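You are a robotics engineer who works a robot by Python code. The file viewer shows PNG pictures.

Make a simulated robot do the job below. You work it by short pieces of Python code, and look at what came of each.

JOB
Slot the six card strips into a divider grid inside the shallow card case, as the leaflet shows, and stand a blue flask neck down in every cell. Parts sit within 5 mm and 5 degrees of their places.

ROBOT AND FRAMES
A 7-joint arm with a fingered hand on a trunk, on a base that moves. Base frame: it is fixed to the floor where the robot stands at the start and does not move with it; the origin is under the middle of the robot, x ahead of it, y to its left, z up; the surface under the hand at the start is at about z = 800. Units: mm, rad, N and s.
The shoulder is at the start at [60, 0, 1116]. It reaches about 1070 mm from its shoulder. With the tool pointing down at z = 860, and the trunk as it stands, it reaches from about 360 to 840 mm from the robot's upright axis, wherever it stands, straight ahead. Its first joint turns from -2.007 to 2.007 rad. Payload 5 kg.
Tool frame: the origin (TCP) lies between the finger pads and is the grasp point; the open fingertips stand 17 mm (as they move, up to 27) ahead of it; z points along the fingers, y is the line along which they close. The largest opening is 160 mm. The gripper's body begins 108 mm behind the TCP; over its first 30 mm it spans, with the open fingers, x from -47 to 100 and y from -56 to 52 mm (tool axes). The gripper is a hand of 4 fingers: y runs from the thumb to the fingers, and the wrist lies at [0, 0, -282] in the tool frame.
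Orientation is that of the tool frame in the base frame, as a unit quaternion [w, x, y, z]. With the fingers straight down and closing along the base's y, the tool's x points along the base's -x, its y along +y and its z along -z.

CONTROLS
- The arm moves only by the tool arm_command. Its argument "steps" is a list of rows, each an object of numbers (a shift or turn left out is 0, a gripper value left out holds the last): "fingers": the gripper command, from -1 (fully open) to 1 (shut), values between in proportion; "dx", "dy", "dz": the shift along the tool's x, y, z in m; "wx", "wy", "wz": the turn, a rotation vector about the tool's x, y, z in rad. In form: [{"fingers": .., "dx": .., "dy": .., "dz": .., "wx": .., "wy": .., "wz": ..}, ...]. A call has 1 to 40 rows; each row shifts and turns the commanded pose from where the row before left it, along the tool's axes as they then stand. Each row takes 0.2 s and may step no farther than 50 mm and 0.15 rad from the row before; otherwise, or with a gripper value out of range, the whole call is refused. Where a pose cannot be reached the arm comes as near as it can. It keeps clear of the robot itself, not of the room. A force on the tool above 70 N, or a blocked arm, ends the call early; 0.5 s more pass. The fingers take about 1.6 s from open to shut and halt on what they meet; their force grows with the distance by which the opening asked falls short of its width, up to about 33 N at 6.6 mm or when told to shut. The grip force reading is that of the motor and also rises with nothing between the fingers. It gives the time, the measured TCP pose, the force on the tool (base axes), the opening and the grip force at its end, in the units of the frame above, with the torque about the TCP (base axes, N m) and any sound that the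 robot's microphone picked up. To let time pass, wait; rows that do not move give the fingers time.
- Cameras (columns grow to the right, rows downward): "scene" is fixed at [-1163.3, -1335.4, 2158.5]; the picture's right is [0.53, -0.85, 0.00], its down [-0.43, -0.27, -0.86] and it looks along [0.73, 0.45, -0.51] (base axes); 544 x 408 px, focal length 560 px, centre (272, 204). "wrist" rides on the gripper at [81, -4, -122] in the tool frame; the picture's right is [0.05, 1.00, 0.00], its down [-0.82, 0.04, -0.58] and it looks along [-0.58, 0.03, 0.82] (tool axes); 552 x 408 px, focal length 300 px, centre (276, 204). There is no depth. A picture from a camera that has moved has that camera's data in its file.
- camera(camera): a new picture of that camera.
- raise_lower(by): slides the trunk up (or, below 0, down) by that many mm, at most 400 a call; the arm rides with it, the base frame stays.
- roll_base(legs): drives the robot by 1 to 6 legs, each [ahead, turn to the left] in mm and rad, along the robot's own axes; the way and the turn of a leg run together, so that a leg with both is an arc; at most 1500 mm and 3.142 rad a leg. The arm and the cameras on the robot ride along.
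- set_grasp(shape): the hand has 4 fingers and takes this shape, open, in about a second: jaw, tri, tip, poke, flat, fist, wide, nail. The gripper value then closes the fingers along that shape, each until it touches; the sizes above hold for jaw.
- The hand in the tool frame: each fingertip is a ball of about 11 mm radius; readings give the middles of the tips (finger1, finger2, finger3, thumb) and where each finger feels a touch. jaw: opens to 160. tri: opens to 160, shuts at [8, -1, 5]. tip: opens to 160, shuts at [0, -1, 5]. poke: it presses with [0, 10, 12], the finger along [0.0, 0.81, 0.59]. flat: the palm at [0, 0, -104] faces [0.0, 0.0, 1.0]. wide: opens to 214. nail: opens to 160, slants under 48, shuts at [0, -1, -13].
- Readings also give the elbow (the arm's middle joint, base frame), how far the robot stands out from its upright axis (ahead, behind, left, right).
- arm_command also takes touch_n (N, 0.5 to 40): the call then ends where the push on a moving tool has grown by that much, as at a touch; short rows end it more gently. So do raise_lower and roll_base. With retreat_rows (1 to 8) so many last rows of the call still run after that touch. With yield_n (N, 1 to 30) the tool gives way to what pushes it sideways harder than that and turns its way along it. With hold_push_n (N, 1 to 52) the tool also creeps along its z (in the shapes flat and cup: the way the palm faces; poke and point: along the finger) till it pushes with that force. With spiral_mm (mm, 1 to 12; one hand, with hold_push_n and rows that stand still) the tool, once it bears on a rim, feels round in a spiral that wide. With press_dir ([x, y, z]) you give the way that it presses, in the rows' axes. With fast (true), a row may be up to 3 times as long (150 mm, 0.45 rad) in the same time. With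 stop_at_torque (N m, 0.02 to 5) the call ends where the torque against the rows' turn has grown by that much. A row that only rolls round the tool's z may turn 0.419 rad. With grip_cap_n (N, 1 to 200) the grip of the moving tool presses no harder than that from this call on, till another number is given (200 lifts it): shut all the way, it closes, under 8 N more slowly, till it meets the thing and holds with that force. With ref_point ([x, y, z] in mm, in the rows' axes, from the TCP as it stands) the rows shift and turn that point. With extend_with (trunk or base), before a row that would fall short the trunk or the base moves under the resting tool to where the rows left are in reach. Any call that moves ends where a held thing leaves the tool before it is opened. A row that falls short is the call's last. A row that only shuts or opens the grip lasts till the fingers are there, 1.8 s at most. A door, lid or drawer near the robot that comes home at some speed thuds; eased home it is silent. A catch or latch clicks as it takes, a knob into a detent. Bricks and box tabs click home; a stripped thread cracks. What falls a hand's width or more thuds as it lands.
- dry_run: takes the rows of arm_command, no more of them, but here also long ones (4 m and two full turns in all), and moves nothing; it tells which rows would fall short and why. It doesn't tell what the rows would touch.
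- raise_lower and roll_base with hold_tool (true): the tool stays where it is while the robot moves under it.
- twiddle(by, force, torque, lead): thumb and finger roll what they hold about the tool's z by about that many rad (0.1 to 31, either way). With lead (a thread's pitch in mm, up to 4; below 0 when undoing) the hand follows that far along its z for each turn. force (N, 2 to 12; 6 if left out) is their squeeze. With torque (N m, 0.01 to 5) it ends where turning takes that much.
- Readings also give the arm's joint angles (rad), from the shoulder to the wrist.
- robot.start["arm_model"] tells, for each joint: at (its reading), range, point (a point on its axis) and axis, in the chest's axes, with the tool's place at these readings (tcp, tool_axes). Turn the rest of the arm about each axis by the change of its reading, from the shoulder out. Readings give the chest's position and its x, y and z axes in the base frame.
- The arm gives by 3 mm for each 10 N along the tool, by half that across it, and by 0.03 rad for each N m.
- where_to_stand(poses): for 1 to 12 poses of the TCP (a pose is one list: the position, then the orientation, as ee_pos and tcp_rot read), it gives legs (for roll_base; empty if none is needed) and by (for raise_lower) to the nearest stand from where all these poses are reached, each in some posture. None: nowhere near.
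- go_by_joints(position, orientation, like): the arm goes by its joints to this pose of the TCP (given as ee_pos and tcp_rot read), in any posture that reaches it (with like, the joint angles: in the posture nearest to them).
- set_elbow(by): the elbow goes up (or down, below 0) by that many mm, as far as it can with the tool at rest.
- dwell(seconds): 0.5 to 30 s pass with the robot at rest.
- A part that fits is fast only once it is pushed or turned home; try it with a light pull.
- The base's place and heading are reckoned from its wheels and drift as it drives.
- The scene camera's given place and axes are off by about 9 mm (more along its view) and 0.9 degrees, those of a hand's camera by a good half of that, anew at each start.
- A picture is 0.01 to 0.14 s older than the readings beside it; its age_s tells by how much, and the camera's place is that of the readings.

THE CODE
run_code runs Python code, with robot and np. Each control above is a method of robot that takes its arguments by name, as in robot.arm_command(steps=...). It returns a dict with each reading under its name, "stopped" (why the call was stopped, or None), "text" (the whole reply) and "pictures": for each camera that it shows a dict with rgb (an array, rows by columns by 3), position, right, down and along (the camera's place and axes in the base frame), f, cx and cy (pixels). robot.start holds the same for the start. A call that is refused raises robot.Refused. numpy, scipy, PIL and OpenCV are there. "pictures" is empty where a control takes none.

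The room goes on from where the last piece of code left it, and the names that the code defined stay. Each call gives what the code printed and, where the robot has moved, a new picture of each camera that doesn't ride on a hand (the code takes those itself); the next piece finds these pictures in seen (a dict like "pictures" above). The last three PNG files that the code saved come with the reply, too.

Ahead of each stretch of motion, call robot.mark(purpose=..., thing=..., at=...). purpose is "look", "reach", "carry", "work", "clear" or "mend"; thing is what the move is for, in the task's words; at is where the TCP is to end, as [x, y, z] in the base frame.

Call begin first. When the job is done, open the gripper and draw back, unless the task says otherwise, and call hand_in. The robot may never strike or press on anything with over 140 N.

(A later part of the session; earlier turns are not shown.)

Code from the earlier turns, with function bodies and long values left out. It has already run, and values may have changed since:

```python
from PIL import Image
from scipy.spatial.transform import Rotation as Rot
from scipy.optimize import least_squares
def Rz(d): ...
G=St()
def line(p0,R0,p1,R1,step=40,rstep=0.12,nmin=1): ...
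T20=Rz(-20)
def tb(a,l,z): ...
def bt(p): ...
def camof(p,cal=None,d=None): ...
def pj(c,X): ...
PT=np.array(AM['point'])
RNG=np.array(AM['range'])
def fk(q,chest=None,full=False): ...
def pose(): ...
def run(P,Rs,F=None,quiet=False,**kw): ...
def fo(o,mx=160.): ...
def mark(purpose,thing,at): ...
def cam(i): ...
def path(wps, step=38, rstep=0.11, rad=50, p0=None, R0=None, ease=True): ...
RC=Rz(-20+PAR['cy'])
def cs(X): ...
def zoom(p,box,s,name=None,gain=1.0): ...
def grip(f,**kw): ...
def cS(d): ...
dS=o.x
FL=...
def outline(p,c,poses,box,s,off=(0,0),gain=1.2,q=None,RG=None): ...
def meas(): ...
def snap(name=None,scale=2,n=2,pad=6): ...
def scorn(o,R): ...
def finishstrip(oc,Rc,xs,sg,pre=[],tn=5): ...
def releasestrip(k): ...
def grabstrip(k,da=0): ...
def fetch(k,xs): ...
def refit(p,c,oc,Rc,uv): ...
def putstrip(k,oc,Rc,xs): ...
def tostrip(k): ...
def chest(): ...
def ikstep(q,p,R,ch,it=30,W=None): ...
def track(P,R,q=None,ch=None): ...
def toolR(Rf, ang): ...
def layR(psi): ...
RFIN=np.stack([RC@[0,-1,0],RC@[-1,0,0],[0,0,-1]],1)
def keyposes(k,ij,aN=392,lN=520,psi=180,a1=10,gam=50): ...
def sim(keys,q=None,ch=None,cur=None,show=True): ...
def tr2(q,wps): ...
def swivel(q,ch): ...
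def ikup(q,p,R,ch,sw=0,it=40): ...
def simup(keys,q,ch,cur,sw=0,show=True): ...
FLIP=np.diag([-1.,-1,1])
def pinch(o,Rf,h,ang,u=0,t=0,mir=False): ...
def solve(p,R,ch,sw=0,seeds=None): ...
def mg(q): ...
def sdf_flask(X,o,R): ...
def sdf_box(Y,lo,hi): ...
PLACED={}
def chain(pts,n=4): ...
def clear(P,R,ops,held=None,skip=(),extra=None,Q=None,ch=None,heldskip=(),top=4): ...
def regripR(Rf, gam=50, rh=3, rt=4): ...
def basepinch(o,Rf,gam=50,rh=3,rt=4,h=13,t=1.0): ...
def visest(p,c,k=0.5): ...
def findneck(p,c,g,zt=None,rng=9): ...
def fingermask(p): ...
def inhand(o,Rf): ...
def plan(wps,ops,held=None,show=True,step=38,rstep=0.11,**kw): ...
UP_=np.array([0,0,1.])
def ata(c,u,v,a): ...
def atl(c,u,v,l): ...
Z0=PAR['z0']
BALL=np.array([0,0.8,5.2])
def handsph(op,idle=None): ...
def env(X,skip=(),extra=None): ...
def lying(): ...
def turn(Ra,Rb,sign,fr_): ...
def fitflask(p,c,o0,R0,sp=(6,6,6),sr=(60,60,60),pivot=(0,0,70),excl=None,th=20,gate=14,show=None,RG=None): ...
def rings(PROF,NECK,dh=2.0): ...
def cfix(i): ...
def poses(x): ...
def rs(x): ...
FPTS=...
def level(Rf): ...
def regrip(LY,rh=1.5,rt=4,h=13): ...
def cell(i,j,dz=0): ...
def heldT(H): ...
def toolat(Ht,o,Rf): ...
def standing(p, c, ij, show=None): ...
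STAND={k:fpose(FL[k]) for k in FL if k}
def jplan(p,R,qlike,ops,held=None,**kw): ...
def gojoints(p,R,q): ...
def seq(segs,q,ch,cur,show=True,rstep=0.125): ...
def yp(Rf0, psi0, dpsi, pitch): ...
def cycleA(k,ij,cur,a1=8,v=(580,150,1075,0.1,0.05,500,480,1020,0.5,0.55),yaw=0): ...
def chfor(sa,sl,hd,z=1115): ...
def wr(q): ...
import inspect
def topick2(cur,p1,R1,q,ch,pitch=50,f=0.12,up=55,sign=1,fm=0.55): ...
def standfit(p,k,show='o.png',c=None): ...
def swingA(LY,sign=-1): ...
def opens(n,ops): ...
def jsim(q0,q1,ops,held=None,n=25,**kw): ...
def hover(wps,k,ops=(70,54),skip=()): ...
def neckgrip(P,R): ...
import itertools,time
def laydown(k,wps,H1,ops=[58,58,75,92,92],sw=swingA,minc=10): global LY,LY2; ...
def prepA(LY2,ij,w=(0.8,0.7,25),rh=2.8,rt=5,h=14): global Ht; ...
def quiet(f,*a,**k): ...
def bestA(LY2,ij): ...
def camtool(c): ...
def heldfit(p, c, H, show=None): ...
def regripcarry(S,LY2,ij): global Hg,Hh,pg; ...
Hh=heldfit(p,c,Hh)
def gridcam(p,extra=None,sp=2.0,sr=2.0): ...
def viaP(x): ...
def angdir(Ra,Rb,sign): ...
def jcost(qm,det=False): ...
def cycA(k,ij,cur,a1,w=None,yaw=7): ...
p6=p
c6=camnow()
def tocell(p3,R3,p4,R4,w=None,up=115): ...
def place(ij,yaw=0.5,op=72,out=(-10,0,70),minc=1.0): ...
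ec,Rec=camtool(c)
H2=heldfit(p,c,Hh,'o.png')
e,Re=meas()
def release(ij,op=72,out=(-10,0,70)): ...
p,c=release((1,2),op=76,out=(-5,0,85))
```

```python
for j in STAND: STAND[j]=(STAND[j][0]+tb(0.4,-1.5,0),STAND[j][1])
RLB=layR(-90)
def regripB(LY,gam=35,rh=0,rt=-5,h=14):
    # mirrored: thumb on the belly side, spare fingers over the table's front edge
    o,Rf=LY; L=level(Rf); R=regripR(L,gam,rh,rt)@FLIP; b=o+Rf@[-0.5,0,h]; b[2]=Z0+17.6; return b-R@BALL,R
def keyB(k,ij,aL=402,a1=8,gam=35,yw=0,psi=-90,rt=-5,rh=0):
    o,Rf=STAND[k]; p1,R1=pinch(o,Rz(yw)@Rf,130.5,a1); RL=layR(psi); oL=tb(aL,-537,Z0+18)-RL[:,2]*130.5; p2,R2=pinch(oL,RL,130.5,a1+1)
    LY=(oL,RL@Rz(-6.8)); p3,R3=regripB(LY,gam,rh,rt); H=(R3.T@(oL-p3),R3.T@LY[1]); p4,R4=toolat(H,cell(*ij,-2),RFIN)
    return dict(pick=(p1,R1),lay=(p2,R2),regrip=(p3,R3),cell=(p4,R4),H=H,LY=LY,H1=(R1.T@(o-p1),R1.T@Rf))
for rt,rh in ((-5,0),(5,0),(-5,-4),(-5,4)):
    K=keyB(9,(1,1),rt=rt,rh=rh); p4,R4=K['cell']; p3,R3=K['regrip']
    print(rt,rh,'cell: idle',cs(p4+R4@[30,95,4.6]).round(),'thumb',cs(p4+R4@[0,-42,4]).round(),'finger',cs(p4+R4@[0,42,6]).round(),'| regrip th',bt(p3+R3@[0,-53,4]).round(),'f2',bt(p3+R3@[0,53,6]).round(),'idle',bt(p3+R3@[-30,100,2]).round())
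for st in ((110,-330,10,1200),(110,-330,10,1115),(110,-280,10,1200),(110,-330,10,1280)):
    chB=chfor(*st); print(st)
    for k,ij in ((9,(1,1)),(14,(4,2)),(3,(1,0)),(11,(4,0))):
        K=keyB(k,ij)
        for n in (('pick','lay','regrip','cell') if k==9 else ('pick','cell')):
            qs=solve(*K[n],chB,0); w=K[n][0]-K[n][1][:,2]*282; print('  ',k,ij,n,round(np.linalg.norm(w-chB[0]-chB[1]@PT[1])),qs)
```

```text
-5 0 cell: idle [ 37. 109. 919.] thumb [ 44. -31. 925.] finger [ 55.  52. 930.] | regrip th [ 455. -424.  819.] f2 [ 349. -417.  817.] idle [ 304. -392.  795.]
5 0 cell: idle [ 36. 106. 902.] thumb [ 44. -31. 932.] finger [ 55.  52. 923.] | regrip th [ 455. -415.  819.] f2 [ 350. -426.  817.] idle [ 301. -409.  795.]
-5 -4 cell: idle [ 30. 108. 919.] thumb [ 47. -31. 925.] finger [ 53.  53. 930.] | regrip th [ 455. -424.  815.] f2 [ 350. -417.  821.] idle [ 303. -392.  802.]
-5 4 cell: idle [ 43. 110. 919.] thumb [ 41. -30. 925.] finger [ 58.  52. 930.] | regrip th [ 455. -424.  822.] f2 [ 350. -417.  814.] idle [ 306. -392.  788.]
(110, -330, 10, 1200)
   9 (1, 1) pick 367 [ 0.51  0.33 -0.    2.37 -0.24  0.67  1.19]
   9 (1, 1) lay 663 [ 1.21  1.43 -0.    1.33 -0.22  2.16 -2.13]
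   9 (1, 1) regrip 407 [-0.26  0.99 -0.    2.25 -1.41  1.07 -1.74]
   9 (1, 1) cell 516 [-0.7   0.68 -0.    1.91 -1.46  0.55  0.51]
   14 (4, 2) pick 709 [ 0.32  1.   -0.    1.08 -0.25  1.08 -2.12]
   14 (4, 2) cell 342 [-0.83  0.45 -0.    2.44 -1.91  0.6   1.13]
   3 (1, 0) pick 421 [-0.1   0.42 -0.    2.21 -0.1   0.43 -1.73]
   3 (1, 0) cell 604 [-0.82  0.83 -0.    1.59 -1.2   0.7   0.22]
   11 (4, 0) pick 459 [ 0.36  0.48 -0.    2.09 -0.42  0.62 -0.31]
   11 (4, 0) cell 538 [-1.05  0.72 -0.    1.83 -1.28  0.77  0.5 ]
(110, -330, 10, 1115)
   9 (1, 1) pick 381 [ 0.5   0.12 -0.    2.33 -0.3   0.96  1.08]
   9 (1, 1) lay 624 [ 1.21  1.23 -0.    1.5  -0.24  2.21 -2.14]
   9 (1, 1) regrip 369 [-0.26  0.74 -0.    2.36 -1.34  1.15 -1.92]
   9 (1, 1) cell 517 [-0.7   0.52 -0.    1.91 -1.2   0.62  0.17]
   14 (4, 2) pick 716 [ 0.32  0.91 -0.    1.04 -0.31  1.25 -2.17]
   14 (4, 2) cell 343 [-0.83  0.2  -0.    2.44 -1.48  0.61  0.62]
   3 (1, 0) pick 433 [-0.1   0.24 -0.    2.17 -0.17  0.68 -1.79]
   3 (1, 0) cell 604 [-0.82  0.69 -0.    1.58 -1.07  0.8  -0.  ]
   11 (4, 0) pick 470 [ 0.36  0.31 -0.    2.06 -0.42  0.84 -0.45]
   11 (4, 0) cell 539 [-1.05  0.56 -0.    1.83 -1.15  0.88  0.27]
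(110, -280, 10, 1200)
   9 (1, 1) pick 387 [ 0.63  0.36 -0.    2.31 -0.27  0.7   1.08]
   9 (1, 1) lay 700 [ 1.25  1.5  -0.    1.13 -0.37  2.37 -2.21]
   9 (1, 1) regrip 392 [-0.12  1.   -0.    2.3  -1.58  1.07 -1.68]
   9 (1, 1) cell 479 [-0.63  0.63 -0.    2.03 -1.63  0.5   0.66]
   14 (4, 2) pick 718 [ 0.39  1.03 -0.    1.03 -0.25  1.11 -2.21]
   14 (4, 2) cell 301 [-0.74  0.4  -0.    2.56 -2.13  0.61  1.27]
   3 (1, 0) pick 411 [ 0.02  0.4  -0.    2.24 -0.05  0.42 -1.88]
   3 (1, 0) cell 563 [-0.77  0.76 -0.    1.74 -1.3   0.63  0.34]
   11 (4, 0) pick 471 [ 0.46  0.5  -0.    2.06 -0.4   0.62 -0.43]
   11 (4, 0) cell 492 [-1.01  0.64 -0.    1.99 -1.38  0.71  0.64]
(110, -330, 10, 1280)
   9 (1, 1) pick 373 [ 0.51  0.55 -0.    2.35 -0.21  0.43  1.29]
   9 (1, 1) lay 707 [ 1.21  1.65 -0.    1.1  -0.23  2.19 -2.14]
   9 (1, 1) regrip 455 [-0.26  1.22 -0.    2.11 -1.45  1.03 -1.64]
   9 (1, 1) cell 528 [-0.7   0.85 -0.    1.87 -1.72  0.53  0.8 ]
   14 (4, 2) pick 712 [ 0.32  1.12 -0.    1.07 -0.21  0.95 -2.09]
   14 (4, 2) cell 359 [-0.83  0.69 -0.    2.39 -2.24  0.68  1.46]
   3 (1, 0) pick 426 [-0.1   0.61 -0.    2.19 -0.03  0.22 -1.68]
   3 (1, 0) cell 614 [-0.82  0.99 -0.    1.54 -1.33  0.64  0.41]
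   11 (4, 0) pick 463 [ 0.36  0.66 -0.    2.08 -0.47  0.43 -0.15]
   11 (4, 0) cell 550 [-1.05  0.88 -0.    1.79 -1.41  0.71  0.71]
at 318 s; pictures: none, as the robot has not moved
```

```python
RS=0.13
def geo(Ra,Rb,f): return Rot.from_rotvec(Rot.from_matrix(Rb@Ra.T).as_rotvec()*f).as_matrix()@Ra
def w_topick(cur,p1,R1,sign):
    pm=(cur[0]+p1)/2; pm[2]=max(cur[0][2],p1[2]+80)+25
    return [(pm,turn(cur[1],R1,sign,0.5),90),(p1+UP_*80,R1)]
def w_carry(p1,R1,p2,R2,f1=0.12,f2=0.8,zv=1030,up=150):
    a=p1+UP_*up; v=p2+tb(8,0,0); v[2]=zv
    return [(p1+UP_*60,R1,20),(a,geo(R1,R2,f1),50),(v,geo(R1,R2,f2),90),(p2+UP_*55,R2,30),(p2+UP_*6,R2)]
def w_swing(p2,R2,p3,R3,beta=45,zm=945):
    pa=p2-R2[:,2]*22+UP_*70; ph=p3+UP_*62-R3[:,2]*18
    def Rv(f,b):
        R=turn(R2,R3,1,f); ax=np.cross(UP_,R[:,2]); ax/=np.linalg.norm(ax); return Rot.from_rotvec(ax*np.radians(b)).as_matrix()@R
    pm=(pa+ph)/2; pm[2]=zm
    return [(pa,Rv(0.05,beta*0.25),30),(pm,Rv(0.52,beta),110),(ph,R3)]
def w_tocell(p3,R3,p4,R4,f=0.6):
    pm=p3+(p4-p3)*0.55+tb(-30,0,0); pm[2]=p4[2]+135
    return [(p3+UP_*50,R3,20),(p3+UP_*150+tb(0,25,0),geo(R3,R4,0.12),70),(pm,geo(R3,R4,f),90),(p4+UP_*146,R4,20),(p4+UP_*120,R4)]
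def cycB(k,ij,cur,sign=-1,beta=45,zm=945,cv={},**kw):
    K=keyB(k,ij,**kw); p1,R1=K['pick']; p2,R2=K['lay']; p3,R3=K['regrip']; p4,R4=K['cell']
    return K,[('topick',w_topick(cur,p1,R1,sign)),('pick',[(p1,R1)]),('carry',w_carry(p1,R1,p2,R2,**cv)),('swing',w_swing(p2,R2,p3,R3,beta,zm)),('regrip',[(p3-R3[:,2]*8+UP_*22,R3,15),(p3,R3)]),('tocell',w_tocell(p3,R3,p4,R4)),('place',[(p4,R4)]),('out',[(p4+tb(-10,0,75),R4)])]
def checkB(k,ij,K,segs,q,ch,cur,show=True,top=2):
    qq,cc,oo=seq(segs,q,ch,cur,show=False,rstep=RS); worst=1e9; bad=0
    spec={'topick':(65,None,(116,124),(),None),'pick':(54,None,(100,112,124),(k,),None),'carry':(27,K['H1'],(95,110),(k,),None),'swing':(75,None,(110,124),(k,),{'ly':K['LY']}),'regrip':(84,None,(100,124),(k,),None),'tocell':(60,K['H'],(95,110),(k,),None),'place':(70,None,(95,110,124),(k,),None),'out':(70,None,(124,),(k,),None)}
    for (n,_),(P,R,Q,E) in zip(segs,oo):
        op,H,G.idle,sk,ex=spec[n]; cl=clear(P,R,op,H,skip=sk,extra=ex,Q=Q,ch=ch,heldskip=('table',),top=top); m=np.minimum(Q-RNG[:,0],RNG[:,1]-Q).min(0)
        if show: print(f' {n:7s}',len(P),Q[-1],'sw',round(swivel(Q[-1],ch)),'m',round(m.min(),2),'j',m.argmin()+1,'q2',Q[:,1].min().round(2),'q6',Q[:,5].min().round(2),'E',E.max().round(3),'dq',np.abs(np.diff(Q,axis=0)).max().round(2),cl)
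    return qq,cc,oo
chB=chfor(92,-330,10,1200)
K=keyB(9,(1,1),aL=393); cur=(K['pick'][0]+UP_*100,K['pick'][1]); q=solve(*cur,chB,0)
K,segs=cycB(9,(1,1),cur,aL=393); q,cur,oo=checkB(9,(1,1),K,segs[1:],q,chB,cur,top=3)
```

```text
code68:21: RuntimeWarning: invalid value encountered in divide
  v=Rot.from_matrix(Rb@Ra.T).as_rotvec(); a=np.linalg.norm(v); ax=v/a
 pick    4 [ 0.49  0.36 -0.    2.32 -0.24  0.7   1.19] sw 0 m 0.25 j 4 q2 0.16 q6 0.7 E 0.001 dq 0.11 [(41.1, 'th', 10, 3), (45.2, 'f2', 10, 3), (62.6, 'f1', 10, 3)]
 carry   21 [ 1.33  1.44  0.18  1.33 -0.31  2.08 -1.96] sw -12 m 0.25 j 4 q2 -0.0 q6 0.76 E 0.0 dq 0.26 [(4.3, 'f3', 'table', 20), (4.5, 'flask', 10, 7), (14.6, 'f2', 'table', 20)]
 swing   27 [ 0.06  0.83  0.35  2.31 -1.58  1.43 -1.9 ] sw -16 m 0.26 j 4 q2 0.55 q6 1.16 E 0.0 dq 0.13 [(-25.8, 'f3', 10, 8), (-9.7, 'th', 10, 22), (8.6, 'f1', 10, 5)]
 regrip  3 [ 0.05  1.03  0.28  2.23 -1.69  1.37 -1.76] sw -16 m 0.27 j 4 q2 0.88 q6 1.37 E 0.0 dq 0.1 [(5.4, 'th', 10, 2), (7.3, 'th', 'table', 2), (26.9, 'f2', 'table', 2)]
 tocell  20 [-0.28  0.53  0.49  1.85 -1.42  0.87  0.1 ] sw -14 m 0.19 j 4 q2 0.25 q6 0.87 E 0.0 dq 0.22 [(8.4, 'th', 10, 0), (13.0, 'flask', 10, 1), (17.6, 'flask', 'c01', 19)]
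 place   5 [-0.37  0.74  0.37  1.87 -1.7   0.77  0.46] sw -14 m 0.69 j 4 q2 0.55 q6 0.77 E 0.001 dq 0.09 [(-0.9, 'f3', 'c00', 4), (4.1, 'f1', 'case', 4), (9.2, 'th', 'case', 4)]
 out     3 [-0.33  0.59  0.44  1.89 -1.52  0.82  0.26] sw -14 m 0.68 j 4 q2 0.59 q6 0.78 E 0.0 dq 0.1 [(15.8, 'th', 'c12', 0), (28.0, 'th', 'case', 0), (29.0, 'f2', 'c01', 0)]
at 318 s; pictures: none, as the robot has not moved
```

```python
LP=-543
def regripB(LY,gam=38,rh=-2,rt=-7,h=15):
    o,Rf=LY; L=level(Rf); R=regripR(L,gam,rh,rt)@FLIP; b=o+Rf@[-0.5,0,h]; b[2]=Z0+18.5; return b-R@BALL,R
def keyB(k,ij,aL=402,a1=8,yw=5,psi=-90,yc=1.5,**kw):
    o,Rf=STAND[k]; p1,R1=pinch(o,Rz(yw)@Rf,130.5,a1); RL=layR(psi); oL=tb(aL,LP,Z0+18)-RL[:,2]*130.5; p2,R2=pinch(oL,RL,130.5,a1+1)
    LY=(oL,RL@Rz(-6.8)); p3,R3=regripB(LY,**kw); H=(R3.T@(oL-p3),R3.T@LY[1]); p4,R4=toolat(H,cell(*ij,-2),Rz(yc)@RFIN)
    return dict(pick=(p1,R1),lay=(p2,R2),regrip=(p3,R3),cell=(p4,R4),H=H,LY=LY,H1=(R1.T@(o-p1),R1.T@Rf))
K=keyB(9,(1,1),aL=394,a1=20)
G.idle=(95,110,124)
for n,op in (('pick',54),('lay',27),('lay',58),('regrip',84),('cell',59),('cell',72)): print(n,op,clear([K[n][0]],[K[n][1]],op,skip=(9,),top=4))
t0=time.time(); P,R=path(w_swing(*K['lay'],*K['regrip']),38,RS,p0=K['lay'][0],R0=K['lay'][1]); t1=time.time(); Q,E=track(P,R,solve(*K['lay'],chB,0),chB); t2=time.time(); clear(P,R,75,Q=Q,ch=chB); print(t1-t0,t2-t1,time.time()-t2)
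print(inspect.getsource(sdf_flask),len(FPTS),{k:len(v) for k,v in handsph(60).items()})
# where the floor clutter and the other table are
c=cS(dS)
def ray(c,uv,z):
    d=c[1]@np.array([(uv[0]-272)/c[2],(uv[1]-204)/c[2],1]); return bt(c[0]+d*(z-c[0][2])/d[2]).round()
print('dustpan',[ray(c,np.array(x)/2,15) for x in ((567,776),(625,720),(690,712))],'wood',[ray(c,np.array(x)/2,z) for x in ((806,800),(1058,612)) for z in (700,800)],'leg',ray(c,np.array((596,646))/2,800))
```

```text
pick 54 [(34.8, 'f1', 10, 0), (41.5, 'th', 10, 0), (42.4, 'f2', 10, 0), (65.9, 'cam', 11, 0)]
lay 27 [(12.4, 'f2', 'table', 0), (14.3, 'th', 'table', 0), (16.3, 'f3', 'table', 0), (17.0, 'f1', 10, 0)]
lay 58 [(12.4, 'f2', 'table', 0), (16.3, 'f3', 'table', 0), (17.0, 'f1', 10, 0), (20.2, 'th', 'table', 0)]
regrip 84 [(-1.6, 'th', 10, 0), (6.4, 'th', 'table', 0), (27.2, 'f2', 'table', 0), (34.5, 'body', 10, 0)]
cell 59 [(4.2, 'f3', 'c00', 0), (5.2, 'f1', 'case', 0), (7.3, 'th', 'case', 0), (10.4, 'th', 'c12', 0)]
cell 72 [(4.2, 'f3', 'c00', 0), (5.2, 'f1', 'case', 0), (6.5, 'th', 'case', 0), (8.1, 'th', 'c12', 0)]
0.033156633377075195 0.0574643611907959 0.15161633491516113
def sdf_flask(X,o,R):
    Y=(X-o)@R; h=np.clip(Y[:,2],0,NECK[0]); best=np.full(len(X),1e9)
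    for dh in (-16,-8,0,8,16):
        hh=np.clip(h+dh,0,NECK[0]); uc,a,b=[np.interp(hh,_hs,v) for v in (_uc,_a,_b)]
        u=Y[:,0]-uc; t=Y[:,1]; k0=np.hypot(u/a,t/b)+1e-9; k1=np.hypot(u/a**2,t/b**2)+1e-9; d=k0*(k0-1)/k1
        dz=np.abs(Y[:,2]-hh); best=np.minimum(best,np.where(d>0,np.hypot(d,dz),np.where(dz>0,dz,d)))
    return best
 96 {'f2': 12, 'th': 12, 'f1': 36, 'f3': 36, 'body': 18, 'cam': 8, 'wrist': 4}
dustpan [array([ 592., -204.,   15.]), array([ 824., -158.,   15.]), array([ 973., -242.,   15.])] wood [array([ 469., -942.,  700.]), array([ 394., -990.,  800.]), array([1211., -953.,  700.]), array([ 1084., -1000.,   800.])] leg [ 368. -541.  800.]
at 318 s; pictures: none, as the robot has not moved
```

```python
def onplane(c,uv,z):
    uv=np.array(uv,float); x=least_squares(lambda x:pj(c,np.array([[x[0],x[1],z]]))[0]-uv,(c[0]+c[1][:,2]*200)[:2]).x; return bt(np.array([x[0],x[1],z])).round(1)
def edgepts(p,pts,axis,w=5):
    g=p['rgb'].astype(float).mean(2); out=[]
    for u,v in pts:
        u=int(u);v=int(v); s=g[v-1:v+2,u-w:u+w+1].mean(0) if axis==0 else g[v-w:v+w+1,u-1:u+2].mean(1); d=np.abs(np.diff(s)); i=d.argmax(); lo,hi=max(i-1,0),min(i+2,len(d)); m=(d[lo:hi]*np.arange(lo,hi)).sum()/d[lo:hi].sum()-w+1
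        out.append((u+m,v+0.5) if axis==0 else (u+0.5,v+m))
    return out
print('right',[onplane(c6,uv,Z0)[:2].tolist() for uv in edgepts(p6,[(68,30),(70,42),(72,52),(93,135),(96,148),(99,160)],0)])
pa=[x for x in G.pics if abs(bt(x['ee'][0])[1]+239)<3][0]; ca=camof(pa); ca=(ca[0]+tb(-2.5,3.5,0),)+ca[1:]
print('front',[onplane(ca,uv,Z0)[:2].tolist() for uv in edgepts(pa,[(10,7),(50,15),(100,25),(200,45),(300,65),(500,104)],1)])
Image.fromarray(zoom(p6,(40,10,140,180),5)).save('o.png')
```

```text
right [[460.3, -531.7], [470.9, -531.9], [480.1, -532.1], [570.7, -532.7], [587.8, -533.1], [604.4, -533.1]]
front [[366.7, -505.0], [367.6, -468.3], [368.0, -421.0], [368.8, -322.0], [369.5, -216.7], [370.8, 14.9]]
at 318 s; pictures: o.png
```

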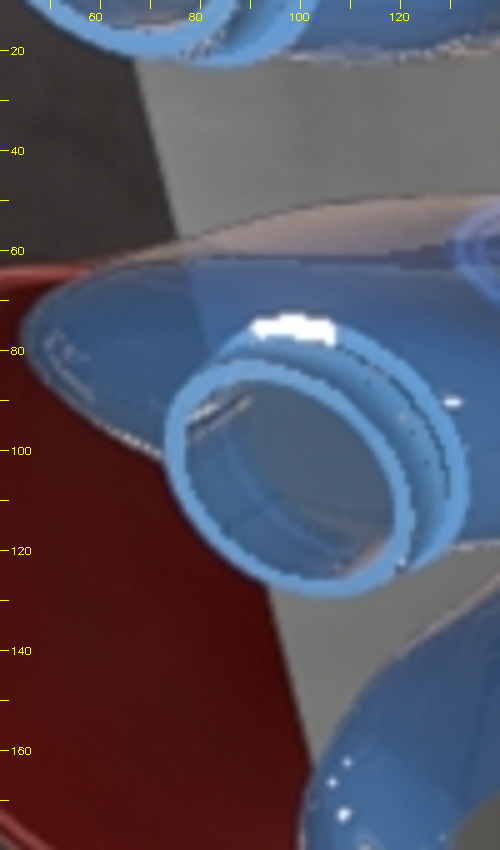

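```python
LP=-546
_env0=env
def env(X,skip=(),extra=None):
    out=_env0(X,skip,extra); Y=X@T20
    out['table']=sdf_box(Y,(367.5,-532,Z0-40),(956,612,Z0)); out['legR']=sdf_box(Y,(377,-523,0),(427,-473,Z0-20)); out['postR']=sdf_box(Y,(915,-550,0),(975,-495,2000))
    out['wood']=np.minimum(sdf_box(Y,(390,-1700,0),(1250,-940,800)),sdf_box(Y,(450,-1700,0),(1250,-990,945)))
    return out
def rowclear(P,R,op,H,idle,skip,extra,Q,ch):
    Hs=handsph(op,idle); S=np.vstack(list(Hs.values())); lab=sum([[k]*len(v) for k,v in Hs.items()],[]); n=len(S)
    if H is not None: F=H[0]+FPTS@H[1].T; S=np.vstack([S,np.c_[F,np.zeros(len(F))]]); lab+=['flask']*len(F)
    out=[];who=[]
    for i,(p,Rm) in enumerate(zip(P,R)):
        pts=fk(Q[i],ch,True)[2]; X=np.vstack([p+S[:,:3]@Rm.T,pts[5]+(pts[3]-pts[5])*np.linspace(0,1,6)[:,None]]); rr=np.r_[S[:,3],np.full(6,58.)]; b=(1e9,None)
        for ob,d in env(X,skip,extra).items():
            d=d-rr; j=d.argmin()
            if d[j]<b[0]: b=(d[j],((lab+['arm']*6)[j],ob))
        out.append(b[0]); who.append(b[1])
    return np.array(out),who
def segcost(wps,q,ch,cur,spec,need=18,det=False):
    P,R=path(wps,38,RS,p0=cur[0],R0=cur[1]); Q,E=track(P,R,q,ch); op,H,idle,sk,ex=spec
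    c,who=rowclear([cur[0]]+P,[cur[1]]+R,op,H,idle,sk,ex,np.vstack([q,Q]),ch); X=np.array([cur[0]]+P)
    d0=np.linalg.norm(X-X[0],axis=1); d1=np.linalg.norm(X-X[-1],axis=1)
    req=np.minimum(need,np.minimum(c[0]-1+0.06*d0,c[-1]-1+0.08*d1)); viol=np.maximum(req-c,0)
    m=np.minimum(Q-RNG[:,0],RNG[:,1]-Q).min(); dq=np.abs(np.diff(np.vstack([q,Q]),axis=0)).max()
    L=sum(max(np.linalg.norm(b-a)/38,Rot.from_matrix(Ra.T@Rb).magnitude()/RS) for a,b,Ra,Rb in zip(X[:-1],X[1:],[cur[1]]+R[:-1],R))
    pen=1.0*viol.max()+0.2*viol.sum()+300*max(0,E.max()-0.002)+40*max(0,0.12-m)+40*max(0,0.15-Q[:,1].min())+30*max(0,0.4-Q[:,5].min())+30*max(0,dq-0.3)+5*max(0,len(P)-40)
    if det:
        j=(c-req).argmin(); print(len(P),'rows pen',round(pen,1),Q[-1],'sw',round(swivel(Q[-1],ch)),'m',round(m,2),'q2',Q[:,1].min().round(2),'q6',Q[:,5].min().round(2),'dq',round(dq,2),'tight',round(c[j],1),'/',round(req[j],1),who[j],j,'min',round(c.min(),1))
        return P,R,Q,pen
    return L+0.002*np.linalg.norm(np.diff(X,axis=0),axis=1).sum()+pen,pen
def optseg(fn,x0,sig,q,ch,cur,spec,n=120,need=18,seed=0,name='',force=False):
    rng=np.random.default_rng(seed); x=np.array(x0,float); sig=np.array(sig,float); f,pen=segcost(fn(x),q,ch,cur,spec,need); s=1.
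    for i in range(n):
        if pen<0.3 and not force: break
        y=x+s*sig*rng.normal(size=len(x))*(rng.random(len(x))<0.5); g,pn=segcost(fn(y),q,ch,cur,spec,need)
        if g<f: x,f,pen=y,g,pn; s=min(s*1.3,1.5)
        else: s=max(s*0.96,0.25)
    print(f'{name:7s}',end=' '); P,R,Q,pen=segcost(fn(x),q,ch,cur,spec,need,True); return x,P,R,Q,pen
def rv(R,v): return Rot.from_rotvec(tb(*v)*np.pi/180).as_matrix()@R
def f_topick(cur,p1,R1,sign):
    def fn(x):
        pm=(cur[0]+p1)/2; pm[2]=max(cur[0][2],p1[2]+80)+20
        return [(pm+tb(*x[:3]),rv(turn(cur[1],R1,sign,0.5),x[3:6]),120),(p1+UP_*80,R1)]
    return fn,np.zeros(6),[25,25,15,8,8,8]
def f_carry(p1,R1,p2,R2):
    def fn(x):
        v=p2+tb(8+x[4],x[5],0); v[2]=1010+x[6]
        return [(p1+UP_*45,R1,20),(p1+tb(x[0],x[1],150+x[2]),geo(R1,R2,0.1+x[3]),60),(v,rv(geo(R1,R2,0.75+x[7]),x[8:11]),110),(p2+UP_*50,R2,30),(p2+UP_*6,R2)]
    return fn,np.zeros(11),[15,15,15,0.05,20,25,25,0.08,6,6,6]
def f_swing(p2,R2,p3,R3):
    def Rv(f,b):
        R=turn(R2,R3,1,f); ax=np.cross(UP_,R[:,2]); ax/=np.linalg.norm(ax); return Rot.from_rotvec(ax*np.radians(b)).as_matrix()@R
    def fn(x):
        ph=p3+UP_*62-R3[:,2]*18; pm=(p2+ph)/2; pm[2]=965
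        return [(p2+tb(-5+x[0],-28+x[1],60+x[2]),Rv(0.05+x[3],8+x[4]),40),(pm+tb(*x[5:8]),Rv(0.5+x[8],30+x[9]),110),(ph+tb(x[10],x[11],45+x[12]),Rv(0.9+x[13],5+x[14]),50),(ph,R3)]
    return fn,np.zeros(15),[10,10,15,0.03,5,20,20,15,0.06,8,10,10,12,0.04,4]
def f_tocell(p3,R3,p4,R4):
    def fn(x):
        pm=p3+(p4-p3)*0.58+tb(-30,0,0); pm[2]=p4[2]+135
        return [(p3+UP_*35,R3,15),(p3+tb(x[0],30+x[1],140+x[2]),geo(R3,R4,0.12+x[3]),80),(pm+tb(*x[4:7]),rv(geo(R3,R4,0.6+x[7]),x[8:11]),110),(p4+tb(-4,0,150),R4,25),(p4+UP_*120,R4)]
    return fn,np.zeros(11),[15,20,20,0.05,25,30,15,0.08,6,6,6]
XB={}
def simB(k,ij,cur,q,ch,sign=-1,first=False,force=False,n=120,**kw):
    K=keyB(k,ij,**kw); p1,R1=K['pick']; p2,R2=K['lay']; p3,R3=K['regrip']; p4,R4=K['cell']; X={}
    def go(name,f,spec):
        nonlocal q,cur
        fn,x0,sig=f; x,P,R,Q,pen=optseg(fn,XB.get((k,name),XB.get(name,x0)),sig,q,ch,cur,spec,n=n,name=name,force=force); XB[k,name]=x; q=Q[-1]; cur=(P[-1],R[-1])
    def mv(p,R,op,idle,name):
        nonlocal q,cur
        P,Rr=line(*cur,p,R,30,0.1); Q,E=track(P,Rr,q,ch); q=Q[-1]; cur=(p,R); G.idle=idle; print(f'{name:7s}',q,'E',E.max().round(3),clear(P,Rr,op,skip=(k,),top=2))
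    if not first: go('topick',f_topick(cur,p1,R1,sign),(62,None,(124,),(),None))
    mv(p1,R1,54,(100,124),'pick')
    go('carry',f_carry(p1,R1,p2,R2),(27,K['H1'],(97,),(k,),None)); cur=(p2,R2)
    go('swing',f_swing(p2,R2,p3,R3),(72,None,(124,),(k,),{'ly':K['LY']})); mv(p3,R3,82,(110,124),'regrip')
    go('tocell',f_tocell(p3,R3,p4,R4),(60,K['H'],(97,),(k,),None)); mv(p4,R4,70,(95,110,124),'place'); mv(p4+tb(-10,0,75),R4,70,(124,),'out')
    return q,cur
t0=time.time(); chB=chfor(92,-330,10,1230)
K=keyB(9,(1,1),aL=387,a1=20); cur=(K['pick'][0]+UP_*80,K['pick'][1]); q=solve(*cur,chB,0)
q9,cur9=simB(9,(1,1),cur,q,chB,first=True,force=True,aL=387,a1=20); print(time.time()-t0)
```

```text
pick    [ 0.44  0.55 -0.    2.15 -0.38  0.91  1.16] E 0.0 [(41.5, 'th', 10, 2), (41.7, 'f1', 10, 2)]
carry   19 rows pen 0.0 [ 1.56  1.43  0.49  1.42 -0.48  1.72 -1.56] sw -32 m 0.23 q2 0.37 q6 0.74 dq 0.24 tight -0.0 / -1.0 ('flask', 'table') 0 min -0.0
swing   25 rows pen 0.0 [ 0.51  1.08  0.73  2.29 -1.98  1.83 -1.97] sw -40 m 0.27 q2 0.91 q6 1.78 dq 0.14 tight 10.8 / 9.8 ('f2', 'ly') 0 min 10.8
regrip  [ 0.48  1.24  0.61  2.2  -2.1   1.78 -1.89] E 0.0 [(1.3, 'th', 10, 2), (6.4, 'th', 'table', 2)]
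tocell  19 rows pen 0.0 [ 0.28  1.14  1.37  1.94 -2.4   1.62 -0.03] sw -63 m 0.23 q2 1.05 q6 1.62 dq 0.14 tight -1.4 / -2.4 ('flask', 'table') 0 min -1.4
place   [ 0.21  1.31  1.18  1.92 -2.59  1.56  0.13] E 0.0 [(4.2, 'f3', 'c00', 3), (5.2, 'f1', 'case', 3)]
out     [ 0.25  1.19  1.3   1.96 -2.47  1.61  0.05] E 0.0 [(16.5, 'th', 'c12', 0), (31.6, 'th', 'case', 0)]
80.877756357193
at 318 s; pictures: none, as the robot has not moved
```

```python
_segcost=segcost
def segcost(wps,q,ch,cur,spec,need=18,det=False):
    P,R=path(wps,38,RS,p0=cur[0],R0=cur[1]); Q,E=track(P,R,q,ch); op,H,idle,sk,ex=spec
    c,who=rowclear([cur[0]]+P,[cur[1]]+R,op,H,idle,sk,ex,np.vstack([q,Q]),ch); X=np.array([cur[0]]+P)
    d0=np.linalg.norm(X-X[0],axis=1); d1=np.linalg.norm(X-X[-1],axis=1)
    req=np.minimum(need,np.minimum(c[0]-1+0.06*d0,c[-1]-1+0.08*d1)); viol=np.maximum(req-c,0)
    m=np.minimum(Q-RNG[:,0],RNG[:,1]-Q).min(); dq=np.abs(np.diff(np.vstack([q,Q]),axis=0)).max(); sw=swivel(Q[-1],ch)
    L=sum(max(np.linalg.norm(b-a)/38,Rot.from_matrix(Ra.T@Rb).magnitude()/RS) for a,b,Ra,Rb in zip(X[:-1],X[1:],[cur[1]]+R[:-1],R))
    pen=1.0*viol.max()+0.2*viol.sum()+300*max(0,E.max()-0.002)+40*max(0,0.12-m)+40*max(0,0.15-Q[:,1].min())+30*max(0,0.4-Q[:,5].min())+30*max(0,dq-0.3)+5*max(0,len(P)-40)+0.15*max(0,abs(sw+15)-30)
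    if det:
        j=(c-req).argmin(); print(len(P),'rows pen',round(pen,1),Q[-1],'sw',round(sw),'m',round(m,2),'q2',Q[:,1].min().round(2),'q6',Q[:,5].min().round(2),'dq',round(dq,2),'tight',round(c[j],1),'/',round(req[j],1),who[j],j)
        return P,R,Q,pen
    return L+0.002*np.linalg.norm(np.diff(X,axis=0),axis=1).sum()+pen+0.05*abs(sw+15),pen
ORDER=[(9,(1,1),20),(10,(1,0),20),(3,(2,2),0),(12,(2,1),12),(11,(2,0),18),(7,(3,2),18),(8,(3,1),12),(4,(3,0),15),(5,(4,2),12),(13,(4,1),0),(14,(4,0),12)]
S0,PL0=dict(STAND),dict(PLACED); XB={}
def simall(items,q,cur,force=(),n=60,first=False):
    for k,ij,a1 in items:
        print('== flask',k,ij); sign=-1 if FL[k][2]<30 else -1
        kw=dict(aL=392,psi=-86.5) if k==9 else dict(aL=402)
        q,cur=simB(k,ij,cur,q,chB,sign=sign,first=first,force=k in force,n=n,a1=a1,**kw); first=False
        STAND.pop(k); PLACED['c%d%d'%ij]=(cell(*ij,-2),RFIN)
        if k in force:
            for nm in ('carry','swing','tocell'): XB[nm]=XB[k,nm]
    return q,cur
t0=time.time()
try:
    K=keyB(9,(1,1),a1=20); cur=(K['pick'][0]+UP_*80,K['pick'][1]); q=solve(*cur,chB,0)
    qs,curs=simall(ORDER[:2],q,cur,force=(9,10),n=80,first=True)
    S2,PL2=dict(STAND),dict(PLACED)
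finally:
    STAND.clear(); STAND.update(S0); PLACED.clear(); PLACED.update(PL0)
print(time.time()-t0)
```

```text
== flask 9 (1, 1)
pick    [ 0.44  0.55 -0.    2.15 -0.38  0.91  1.16] E 0.0 [(41.5, 'th', 10, 2), (41.7, 'f1', 10, 2)]
carry   20 rows pen 0.0 [ 1.38  1.39  0.3   1.38 -0.35  1.8  -1.74] sw -19 m 0.31 q2 0.19 q6 0.96 dq 0.22 tight -0.0 / -1.0 ('flask', 'table') 0
swing   25 rows pen 0.0 [ 0.38  0.99  0.6   2.33 -1.88  1.65 -1.91] sw -32 m 0.23 q2 0.9 q6 1.65 dq 0.1 tight 17.4 / 16.7 ('f3', 11) 5
regrip  [ 0.35  1.18  0.49  2.24 -2.    1.61 -1.81] E 0.0 [(6.0, 'th', 10, 2), (6.4, 'th', 'table', 2)]
tocell  20 rows pen 0.0 [ 0.13  0.81  1.04  1.94 -2.03  1.2   0.21] sw -39 m 0.15 q2 0.69 q6 1.16 dq 0.18 tight -1.4 / -2.4 ('flask', 'table') 0
place   [ 0.03  1.02  0.88  1.92 -2.29  1.19  0.43] E 0.0 [(4.2, 'f3', 'c00', 3), (5.2, 'f1', 'case', 3)]
out     [ 0.08  0.88  0.98  1.96 -2.13  1.2   0.32] E 0.0 [(16.5, 'th', 'c12', 0), (31.6, 'th', 'case', 0)]
== flask 10 (1, 0)
topick  25 rows pen 0.0 [ 1.13  0.7   0.93  1.95 -1.02  1.43  1.44] sw -31 m 0.59 q2 0.56 q6 1.24 dq 0.09 tight 46.5 / 18.0 ('th', 'c11') 0
pick    [ 1.06  0.85  0.83  1.96 -1.1   1.28  1.57] E 0.0 [(50.2, 'f2', 11, 2), (52.4, 'f1', 11, 2)]
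carry   20 rows pen 3.5 [ 1.67  1.53  0.7   1.39 -0.69  1.74 -1.39] sw -47 m 0.05 q2 0.58 q6 0.98 dq 0.32 tight -0.0 / -1.0 ('flask', 'table') 0
swing   25 rows pen 0.0 [ 0.54  1.09  0.75  2.25 -2.02  1.87 -2.03] sw -41 m 0.31 q2 1.05 q6 1.78 dq 0.08 tight 11.2 / 10.7 ('f2', 'ly') 1
regrip  [ 0.51  1.26  0.63  2.17 -2.13  1.82 -1.95] E 0.0 [(6.4, 'th', 'table', 2), (16.6, 'f2', 'table', 2)]
tocell  22 rows pen 1.6 [-0.05  1.09  1.18  1.63 -2.23  1.53 -0.01] sw -56 m 0.33 q2 0.89 q6 1.53 dq 0.16 tight -1.4 / -2.4 ('flask', 'table') 0
place   [-0.1   1.27  1.06  1.61 -2.39  1.45  0.15] E 0.0 [(6.6, 'th', 'case', 3), (8.9, 'th', 'c11', 3)]
out     [-0.07  1.15  1.14  1.65 -2.29  1.51  0.07] E 0.0 [(16.1, 'th', 'c11', 0), (31.6, 'th', 'case', 0)]
107.96814513206482
at 318 s; pictures: none, as the robot has not moved
```

```python
src=inspect.getsource(segcost).replace('abs(sw+15)-30','abs(sw+25)-40').replace('0.05*abs(sw+15)','0.03*abs(sw+25)'); exec(src)
chB=chfor(92,-330,-15,1230); t0=time.time()
try:
    K=keyB(9,(1,1),a1=20); cur=(K['pick'][0]+UP_*80,K['pick'][1]); q=solve(*cur,chB,0)
    qs,curs=simall(ORDER,q,cur,n=40,first=True)
finally:
    STAND.clear(); STAND.update(S0); PLACED.clear(); PLACED.update(PL0)
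print(time.time()-t0)
```

```text
2  1.61  1.58  1.18 -2.26  2.17  1.38] E 0.0 [(52.2, 'th', 8, 2), (80.1, 'cam', 'postR', 0)]
carry   22 rows pen 5.3 [ 1.49  2.09  1.36  1.26 -1.64  2.31 -1.26] sw -100 m 0.22 q2 1.54 q6 1.93 dq 0.25 tight -0.0 / -1.0 ('flask', 'table') 0
swing   25 rows pen 0.0 [ 0.3   1.31  0.95  2.25 -2.4   2.3  -2.25] sw -59 m 0.23 q2 1.31 q6 2.3 dq 0.11 tight 11.3 / 10.6 ('f2', 'ly') 1
regrip  [ 0.28  1.44  0.82  2.17 -2.5   2.23 -2.19] E 0.0 [(6.4, 'th', 'table', 2), (16.6, 'f2', 'table', 2)]
tocell  20 rows pen 4.2 [-0.15  1.42  1.58  2.04 -2.78  2.07 -0.26] sw -83 m 0.08 q2 1.25 q6 2.07 dq 0.21 tight -1.4 / -2.4 ('flask', 'table') 0
place   [-0.19  1.48  1.32  2.02 -2.83  1.86 -0.  ] E 0.0 [(5.2, 'f1', 'case', 3), (6.0, 'f3', 'c10', 3)]
out     [-0.18  1.37  1.44  2.06 -2.71  1.93 -0.07] E 0.0 [(16.3, 'th', 'c22', 0), (31.6, 'th', 'case', 0)]
== flask 11 (2, 0)
topick  15 rows pen 2.6 [ 0.9   1.39  1.61  2.1  -2.37  2.11 -0.07] sw -82 m 0.17 q2 1.3 q6 1.94 dq 0.1 tight 26.5 / 18.0 ('f1', 'c12') 7
pick    [ 0.88  1.51  1.47  2.11 -2.49  2.03  0.01] E 0.0 [(33.6, 'f1', 8, 2), (52.9, 'f1', 7, 2)]
carry   16 rows pen 5.7 [ 1.53  2.09  1.4   1.36 -1.7   2.24 -1.15] sw -103 m 0.34 q2 1.47 q6 2.03 dq 0.19 tight -0.0 / -1.0 ('flask', 'table') 0
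swing   25 rows pen 0.0 [ 0.29  1.3   0.95  2.25 -2.38  2.28 -2.24] sw -58 m 0.28 q2 1.3 q6 2.27 dq 0.1 tight 11.3 / 10.7 ('f2', 'ly') 1
regrip  [ 0.27  1.44  0.82  2.17 -2.48  2.21 -2.17] E 0.0 [(6.4, 'th', 'table', 2), (16.6, 'f2', 'table', 2)]
tocell  22 rows pen 4.4 [-0.43  1.43  1.55  1.73 -2.79  2.06 -0.29] sw -83 m 0.08 q2 1.19 q6 2.06 dq 0.17 tight -1.4 / -2.4 ('flask', 'table') 0
place   [-0.45  1.56  1.38  1.71 -2.85  1.91 -0.11] E 0.0 [(6.6, 'th', 'case', 3), (8.9, 'th', 'c21', 3)]
out     [-0.44  1.45  1.46  1.75 -2.77  1.99 -0.18] E 0.0 [(16.1, 'th', 'c21', 0), (31.6, 'th', 'case', 0)]
== flask 7 (3, 2)
topick  26 rows pen 10.9 [ 0.58  1.75  1.86  1.69 -2.73  2.85  1.27] sw -108 m 0.01 q2 1.41 q6 2.02 dq 0.07 tight 46.5 / 18.0 ('th', 'c20') 0
pick    [ 0.59  1.9   1.81  1.7  -2.82  2.76  1.31] E 0.0 [(47.7, 'th', 4, 2), (70.0, 'cam', 8, 2)]
carry   20 rows pen 10.0 [ 1.55  2.23  1.56  1.36 -1.99  2.44 -1.21] sw -116 m 0.06 q2 1.82 q6 2.44 dq 0.24 tight -0.0 / -1.0 ('flask', 'table') 0
swing   25 rows pen 0.0 [ 0.32  1.34  0.98  2.25 -2.46  2.36 -2.29] sw -62 m 0.16 q2 1.34 q6 2.36 dq 0.1 tight 11.3 / 10.7 ('f2', 'ly') 1
regrip  [ 0.31  1.47  0.85  2.17 -2.56  2.29 -2.23] E 0.0 [(6.4, 'th', 'table', 2), (16.6, 'f2', 'table', 2)]
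tocell  20 rows pen 5.5 [ 0.11  1.42  1.64  2.39 -2.81  2.17 -0.24] sw -83 m 0.05 q2 1.28 q6 2.17 dq 0.23 tight -1.4 / -2.4 ('flask', 'table') 0
place   [ 0.01  1.34  1.24  2.37 -2.82  1.81  0.19] E 0.0 [(5.2, 'f1', 'case', 3), (5.9, 'f3', 'c21', 3)]
out     [ 0.06  1.24  1.43  2.41 -2.65  1.86  0.11] E 0.0 [(31.6, 'th', 'case', 0), (32.6, 'f2', 'c22', 0)]
== flask 8 (3, 1)
topick  24 rows pen 4.8 [ 0.36  1.57  1.73  1.29 -2.43  2.43  1.23] sw -97 m 0.18 q2 1.25 q6 1.88 dq 0.09 tight 21.5 / 18.0 ('f1', 'leaflet') 14
pick    [ 0.36  1.71  1.71  1.3  -2.49  2.33  1.29] E 0.0 [(36.2, 'th', 5, 2), (52.3, 'th', 4, 2)]
carry   21 rows pen 6.2 [ 1.5   2.15  1.45  1.26 -1.78  2.39 -1.27] sw -107 m 0.29 q2 1.64 q6 2.1 dq 0.24 tight -0.0 / -1.0 ('flask', 'table') 0
swing   25 rows pen 0.0 [ 0.31  1.33  0.97  2.25 -2.43  2.34 -2.28] sw -61 m 0.17 q2 1.33 q6 2.34 dq 0.11 tight 11.3 / 10.6 ('f2', 'ly') 1
regrip  [ 0.3   1.46  0.84  2.17 -2.54  2.27 -2.21] E 0.0 [(6.4, 'th', 'table', 2), (16.6, 'f2', 'table', 2)]
tocell  21 rows pen 4.5 [-0.19  1.39  1.58  2.12 -2.79  2.16 -0.2 ] sw -81 m 0.07 q2 1.32 q6 2.16 dq 0.2 tight 19.0 / 18.0 ('flask', 'c32') 18
place   [-0.24  1.45  1.3   2.11 -2.84  1.94  0.07] E 0.0 [(5.2, 'f1', 'case', 3), (5.9, 'f3', 'c20', 3)]
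out     [-0.22  1.35  1.44  2.15 -2.72  2.01  0.  ] E 0.0 [(16.3, 'th', 'c32', 0), (31.6, 'th', 'case', 0)]
== flask 4 (3, 0)
topick  24 rows pen 6.1 [ 0.26  1.69  1.83  1.49 -2.66  2.69  1.23] sw -106 m 0.15 q2 1.35 q6 2.03 dq 0.08 tight 46.5 / 18.0 ('th', 'c31') 0
pick    [ 0.27  1.84  1.81  1.5  -2.73  2.6   1.27] E 0.0 [(51.7, 'f1', 5, 2), (55.0, 'f2', 5, 2)]
carry   20 rows pen 7.0 [ 1.53  2.19  1.51  1.31 -1.88  2.41 -1.24] sw -111 m 0.14 q2 1.77 q6 2.27 dq 0.22 tight -0.0 / -1.0 ('flask', 'table') 0
swing   25 rows pen 0.0 [ 0.32  1.33  0.97  2.25 -2.45  2.35 -2.28] sw -61 m 0.17 q2 1.33 q6 2.35 dq 0.1 tight 11.3 / 10.6 ('f2', 'ly') 1
regrip  [ 0.3   1.47  0.84  2.17 -2.55  2.28 -2.22] E 0.0 [(6.4, 'th', 'table', 2), (16.6, 'f2', 'table', 2)]
tocell  24 rows pen 4.2 [-0.46  1.4   1.53  1.81 -2.79  2.13 -0.22] sw -81 m 0.08 q2 1.18 q6 2.13 dq 0.17 tight 18.6 / 18.0 ('flask', 'c31') 21
place   [-0.49  1.54  1.36  1.79 -2.86  1.98 -0.04] E 0.0 [(6.6, 'th', 'case', 3), (8.9, 'th', 'c31', 3)]
out     [-0.48  1.42  1.45  1.83 -2.77  2.06 -0.1 ] E 0.0 [(16.1, 'th', 'c31', 0), (31.6, 'th', 'case', 0)]
== flask 5 (4, 2)
topick  25 rows pen 11.5 [ 0.1   1.71  1.95  1.16 -2.85  2.7   1.19] sw -112 m 0.01 q2 1.36 q6 2.09 dq 0.07 tight 32.0 / 18.0 ('cam', 'leaflet') 25
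pick    [ 0.1   1.84  1.94  1.18 -2.85  2.55  1.28] E 0.0 [(-7.2, 'cam', 'leaflet', 2), (36.9, 'th', 'shelf', 2)]
carry   22 rows pen 11.3 [ 1.51  2.23  1.55  1.26 -1.96  2.51 -1.31] sw -114 m 0.02 q2 1.77 q6 2.37 dq 0.25 tight -7.2 / -8.2 ('cam', 'leaflet') 0
swing   26 rows pen 0.0 [ 0.32  1.34  0.98  2.25 -2.47  2.37 -2.3 ] sw -62 m 0.13 q2 1.34 q6 2.37 dq 0.15 tight 10.7 / 10.5 ('f2', 'ly') 1
regrip  [ 0.31  1.48  0.85  2.17 -2.57  2.3  -2.24] E 0.0 [(6.4, 'th', 'table', 2), (16.6, 'f2', 'table', 2)]
tocell  20 rows pen 5.5 [ 0.04  1.4   1.64  2.47 -2.82  2.27 -0.16] sw -82 m 0.04 q2 1.29 q6 2.27 dq 0.26 tight -1.4 / -2.4 ('flask', 'table') 0
place   [-0.08  1.31  1.22  2.45 -2.83  1.89  0.3 ] E 0.0 [(5.2, 'f1', 'case', 3), (6.0, 'f3', 'c31', 3)]
out     [-0.02  1.21  1.44  2.49 -2.65  1.94  0.21] E 0.0 [(31.6, 'th', 'case', 0), (32.9, 'f2', 'c32', 0)]
== flask 13 (4, 1)
topick  29 rows pen 9.0 [ 0.06  1.64  1.96  0.8  -2.72  2.27  1.74] sw -112 m 0.07 q2 1.21 q6 1.96 dq 0.09 tight 24.3 / 18.0 ('th', 'leaflet') 27
pick    [ 0.07  1.77  1.98  0.83 -2.74  2.15  1.81] E 0.0 [(26.1, 'f1', 14, 2), (38.5, 'body', 'leaflet', 2)]
carry   24 rows pen 5.7 [ 1.41  2.18  1.41  1.06 -1.79  2.62 -1.54] sw -103 m 0.12 q2 1.7 q6 2.0 dq 0.29 tight -0.0 / -1.0 ('flask', 'table') 0
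swing   25 rows pen 0.2 [ 0.33  1.35  0.98  2.25 -2.48  2.38 -2.31] sw -62 m 0.11 q2 1.35 q6 2.38 dq 0.11 tight 10.8 / 9.8 ('f2', 'ly') 0
regrip  [ 0.31  1.48  0.85  2.17 -2.58  2.31 -2.25] E 0.0 [(6.4, 'th', 'table', 2), (16.6, 'f2', 'table', 2)]
tocell  24 rows pen 3.8 [-0.25  1.36  1.57  2.2  -2.78  2.24 -0.11] sw -79 m 0.08 q2 1.17 q6 2.24 dq 0.2 tight -1.4 / -2.4 ('flask', 'table') 0
place   [-0.32  1.42  1.28  2.18 -2.83  2.01  0.17] E 0.0 [(5.2, 'f1', 'case', 3), (6.0, 'f3', 'c30', 3)]
out     [-0.29  1.31  1.43  2.22 -2.71  2.07  0.09] E 0.0 [(16.3, 'th', 'c42', 0), (31.6, 'th', 'case', 0)]
== flask 14 (4, 0)
topick  32 rows pen 1.1 [ 0.42  1.34  1.35  1.07 -1.75  1.53 -1.84] sw -72 m 0.21 q2 0.88 q6 1.53 dq 0.17 tight 36.6 / 18.0 ('body', 'postR') 32
pick    [ 0.42  1.45  1.32  1.08 -1.79  1.42 -1.78] E 0.0 [(36.6, 'body', 'postR', 2), (47.9, 'th', 'postR', 2)]
carry   26 rows pen 16.4 [ 1.41  1.89  1.11  1.26 -1.25  2.09 -1.29] sw -80 m 0.21 q2 1.39 q6 1.45 dq 0.33 tight -0.0 / -1.0 ('flask', 'table') 0
swing   25 rows pen 0.0 [ 0.25  1.24  0.9   2.25 -2.28  2.17 -2.17] sw -54 m 0.31 q2 1.24 q6 2.14 dq 0.1 tight 11.3 / 10.6 ('f2', 'ly') 1
regrip  [ 0.23  1.39  0.78  2.17 -2.38  2.11 -2.1 ] E 0.0 [(6.4, 'th', 'table', 2), (16.6, 'f2', 'table', 2)]
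tocell  23 rows pen 1.5 [-0.52  1.32  1.48  1.88 -2.68  2.12 -0.08] sw -75 m 0.18 q2 1.17 q6 2.12 dq 0.17 tight -1.4 / -2.4 ('flask', 'table') 0
place   [-0.55  1.49  1.33  1.86 -2.83  2.03  0.05] E 0.0 [(6.6, 'th', 'case', 3), (8.9, 'th', 'c41', 3)]
out     [-0.54  1.38  1.42  1.89 -2.74  2.1  -0.01] E 0.0 [(16.1, 'th', 'c41', 0), (31.6, 'th', 'case', 0)]
212.41822171211243
at 318 s; pictures: none, as the robot has not moved
```

```python
ORDER=[(9,(1,1),20),(10,(1,0),20),(3,(2,2),0),(12,(2,1),12),(11,(2,0),18),(7,(3,2),18),(8,(3,1),12),(4,(3,0),12),(5,(4,2),0),(13,(4,1),0),(14,(4,0),8)]
def jpath(q0,q1,ch,op=72,n=25):
    Q=np.array([q0+(q1-q0)*t for t in np.linspace(0,1,n)]); PR=[fk(q,ch) for q in Q]; P=np.array([x[0] for x in PR])
    d=(P[-1]-P[0])/np.linalg.norm(P[-1]-P[0]); dev=max(np.linalg.norm((x-P[0])-((x-P[0])@d)*d) for x in P)
    c,who=rowclear(list(P),[x[1] for x in PR],op,None,(124,),(),None,Q,ch); j=c.argmin()
    return round(dev),round(min(P[0,2],P[-1,2])-P[:,2].min()),round(P[:,2].max()),round(c[j]),who[j],round(np.abs(q1-q0).max(),2)
try:
  for zt in (1230,1160):
    chB=chfor(92,-330,0,zt); STAND.clear(); STAND.update(S0); PLACED.clear(); PLACED.update(PL0); print(zt)
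    for (k0,ij0,a0),(k,ij,a1) in zip(ORDER[:-1],ORDER[1:]):
        K0=keyB(k0,ij0,a1=a0); STAND.pop(k0); PLACED['c%d%d'%ij0]=(cell(*ij0,-2),RFIN); K=keyB(k,ij,a1=a1)
        qa=solve(K0['cell'][0]+tb(-10,0,75),K0['cell'][1],chB,-25)
        print(k,[jpath(qa,solve(K['pick'][0]+UP_*80,K['pick'][1],chB,sw),chB) for sw in (10,-10)])
finally:
    STAND.clear(); STAND.update(S0); PLACED.clear(); PLACED.update(PL0)
```

```text
1230
10 [(83, 33, 1016, 18, ('th', 3), np.float64(1.68)), (92, 13, 1016, 35, ('th', 3), np.float64(1.31))]
3 [(45, 37, 1016, -7, ('f3', 'c11'), np.float64(2.42)), (38, 9, 1016, 28, ('f2', 'c12'), np.float64(1.98))]
12 [(65, 34, 1016, 10, ('th', 7), np.float64(1.85)), (37, 14, 1016, 34, ('th', 4), np.float64(1.5))]
11 [(52, 39, 1016, -7, ('f1', 'c12'), np.float64(1.57)), (60, 5, 1016, 43, ('th', 'c22'), np.float64(0.97))]
7 [(61, 32, 1016, 17, ('th', 'c22'), np.float64(1.61)), (68, 16, 1016, 27, ('th', 'c12'), np.float64(1.27))]
8 [(85, 35, 1016, 23, ('f2', 4), np.float64(1.88)), (34, 14, 1016, 38, ('th', 4), np.float64(1.52))]
4 [(65, 34, 1016, 22, ('f2', 'c12'), np.float64(1.78)), (26, 15, 1016, 32, ('th', 'c32'), np.float64(1.41))]
5 [(53, 38, 1016, 2, ('th', 'c22'), np.float64(1.72)), (25, 17, 1016, 20, ('th', 'c12'), np.float64(1.3))]
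13 [(80, 46, 1016, 25, ('th', 'leaflet'), np.float64(1.87)), (30, 21, 1016, 10, ('th', 'leaflet'), np.float64(1.69))]
14 [(57, 51, 1016, -19, ('f1', 'c02'), np.float64(3.04)), (57, 27, 1016, -15, ('f3', 'leaflet'), np.float64(2.85))]
1160
10 [(90, 41, 1016, 11, ('f2', 4), np.float64(1.43)), (93, 15, 1016, 34, ('th', 3), np.float64(1.11))]
3 [(50, 39, 1016, -14, ('f3', 'c11'), np.float64(2.29)), (41, 7, 1016, 31, ('f2', 'c12'), np.float64(1.92))]
12 [(63, 46, 1016, 3, ('th', 7), np.float64(1.53)), (39, 16, 1016, 31, ('th', 4), np.float64(1.21))]
11 [(62, 48, 1016, -14, ('f1', 'c12'), np.float64(1.47)), (63, 5, 1016, 43, ('th', 'c22'), np.float64(0.89))]
7 [(67, 38, 1016, 12, ('th', 'c22'), np.float64(1.43)), (70, 18, 1016, 25, ('th', 'c12'), np.float64(1.11))]
8 [(79, 48, 1016, 9, ('f2', 4), np.float64(1.56)), (28, 16, 1016, 31, ('th', 4), np.float64(1.23))]
4 [(64, 44, 1016, 13, ('f2', 'c12'), np.float64(1.54)), (26, 18, 1016, 28, ('th', 'c32'), np.float64(1.21))]
5 [(53, 43, 1016, -3, ('th', 'c22'), np.float64(1.55)), (28, 18, 1016, 18, ('th', 'c12'), np.float64(1.22))]
13 [(72, 51, 1016, 24, ('cam', 'leaflet'), np.float64(1.76)), (30, 17, 1016, 9, ('th', 'leaflet'), np.float64(1.76))]
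14 [(62, 54, 1016, -34, ('f1', 'c02'), np.float64(2.87)), (65, 24, 1016, -17, ('f3', 'leaflet'), np.float64(2.71))]
at 318 s; pictures: none, as the robot has not moved
```

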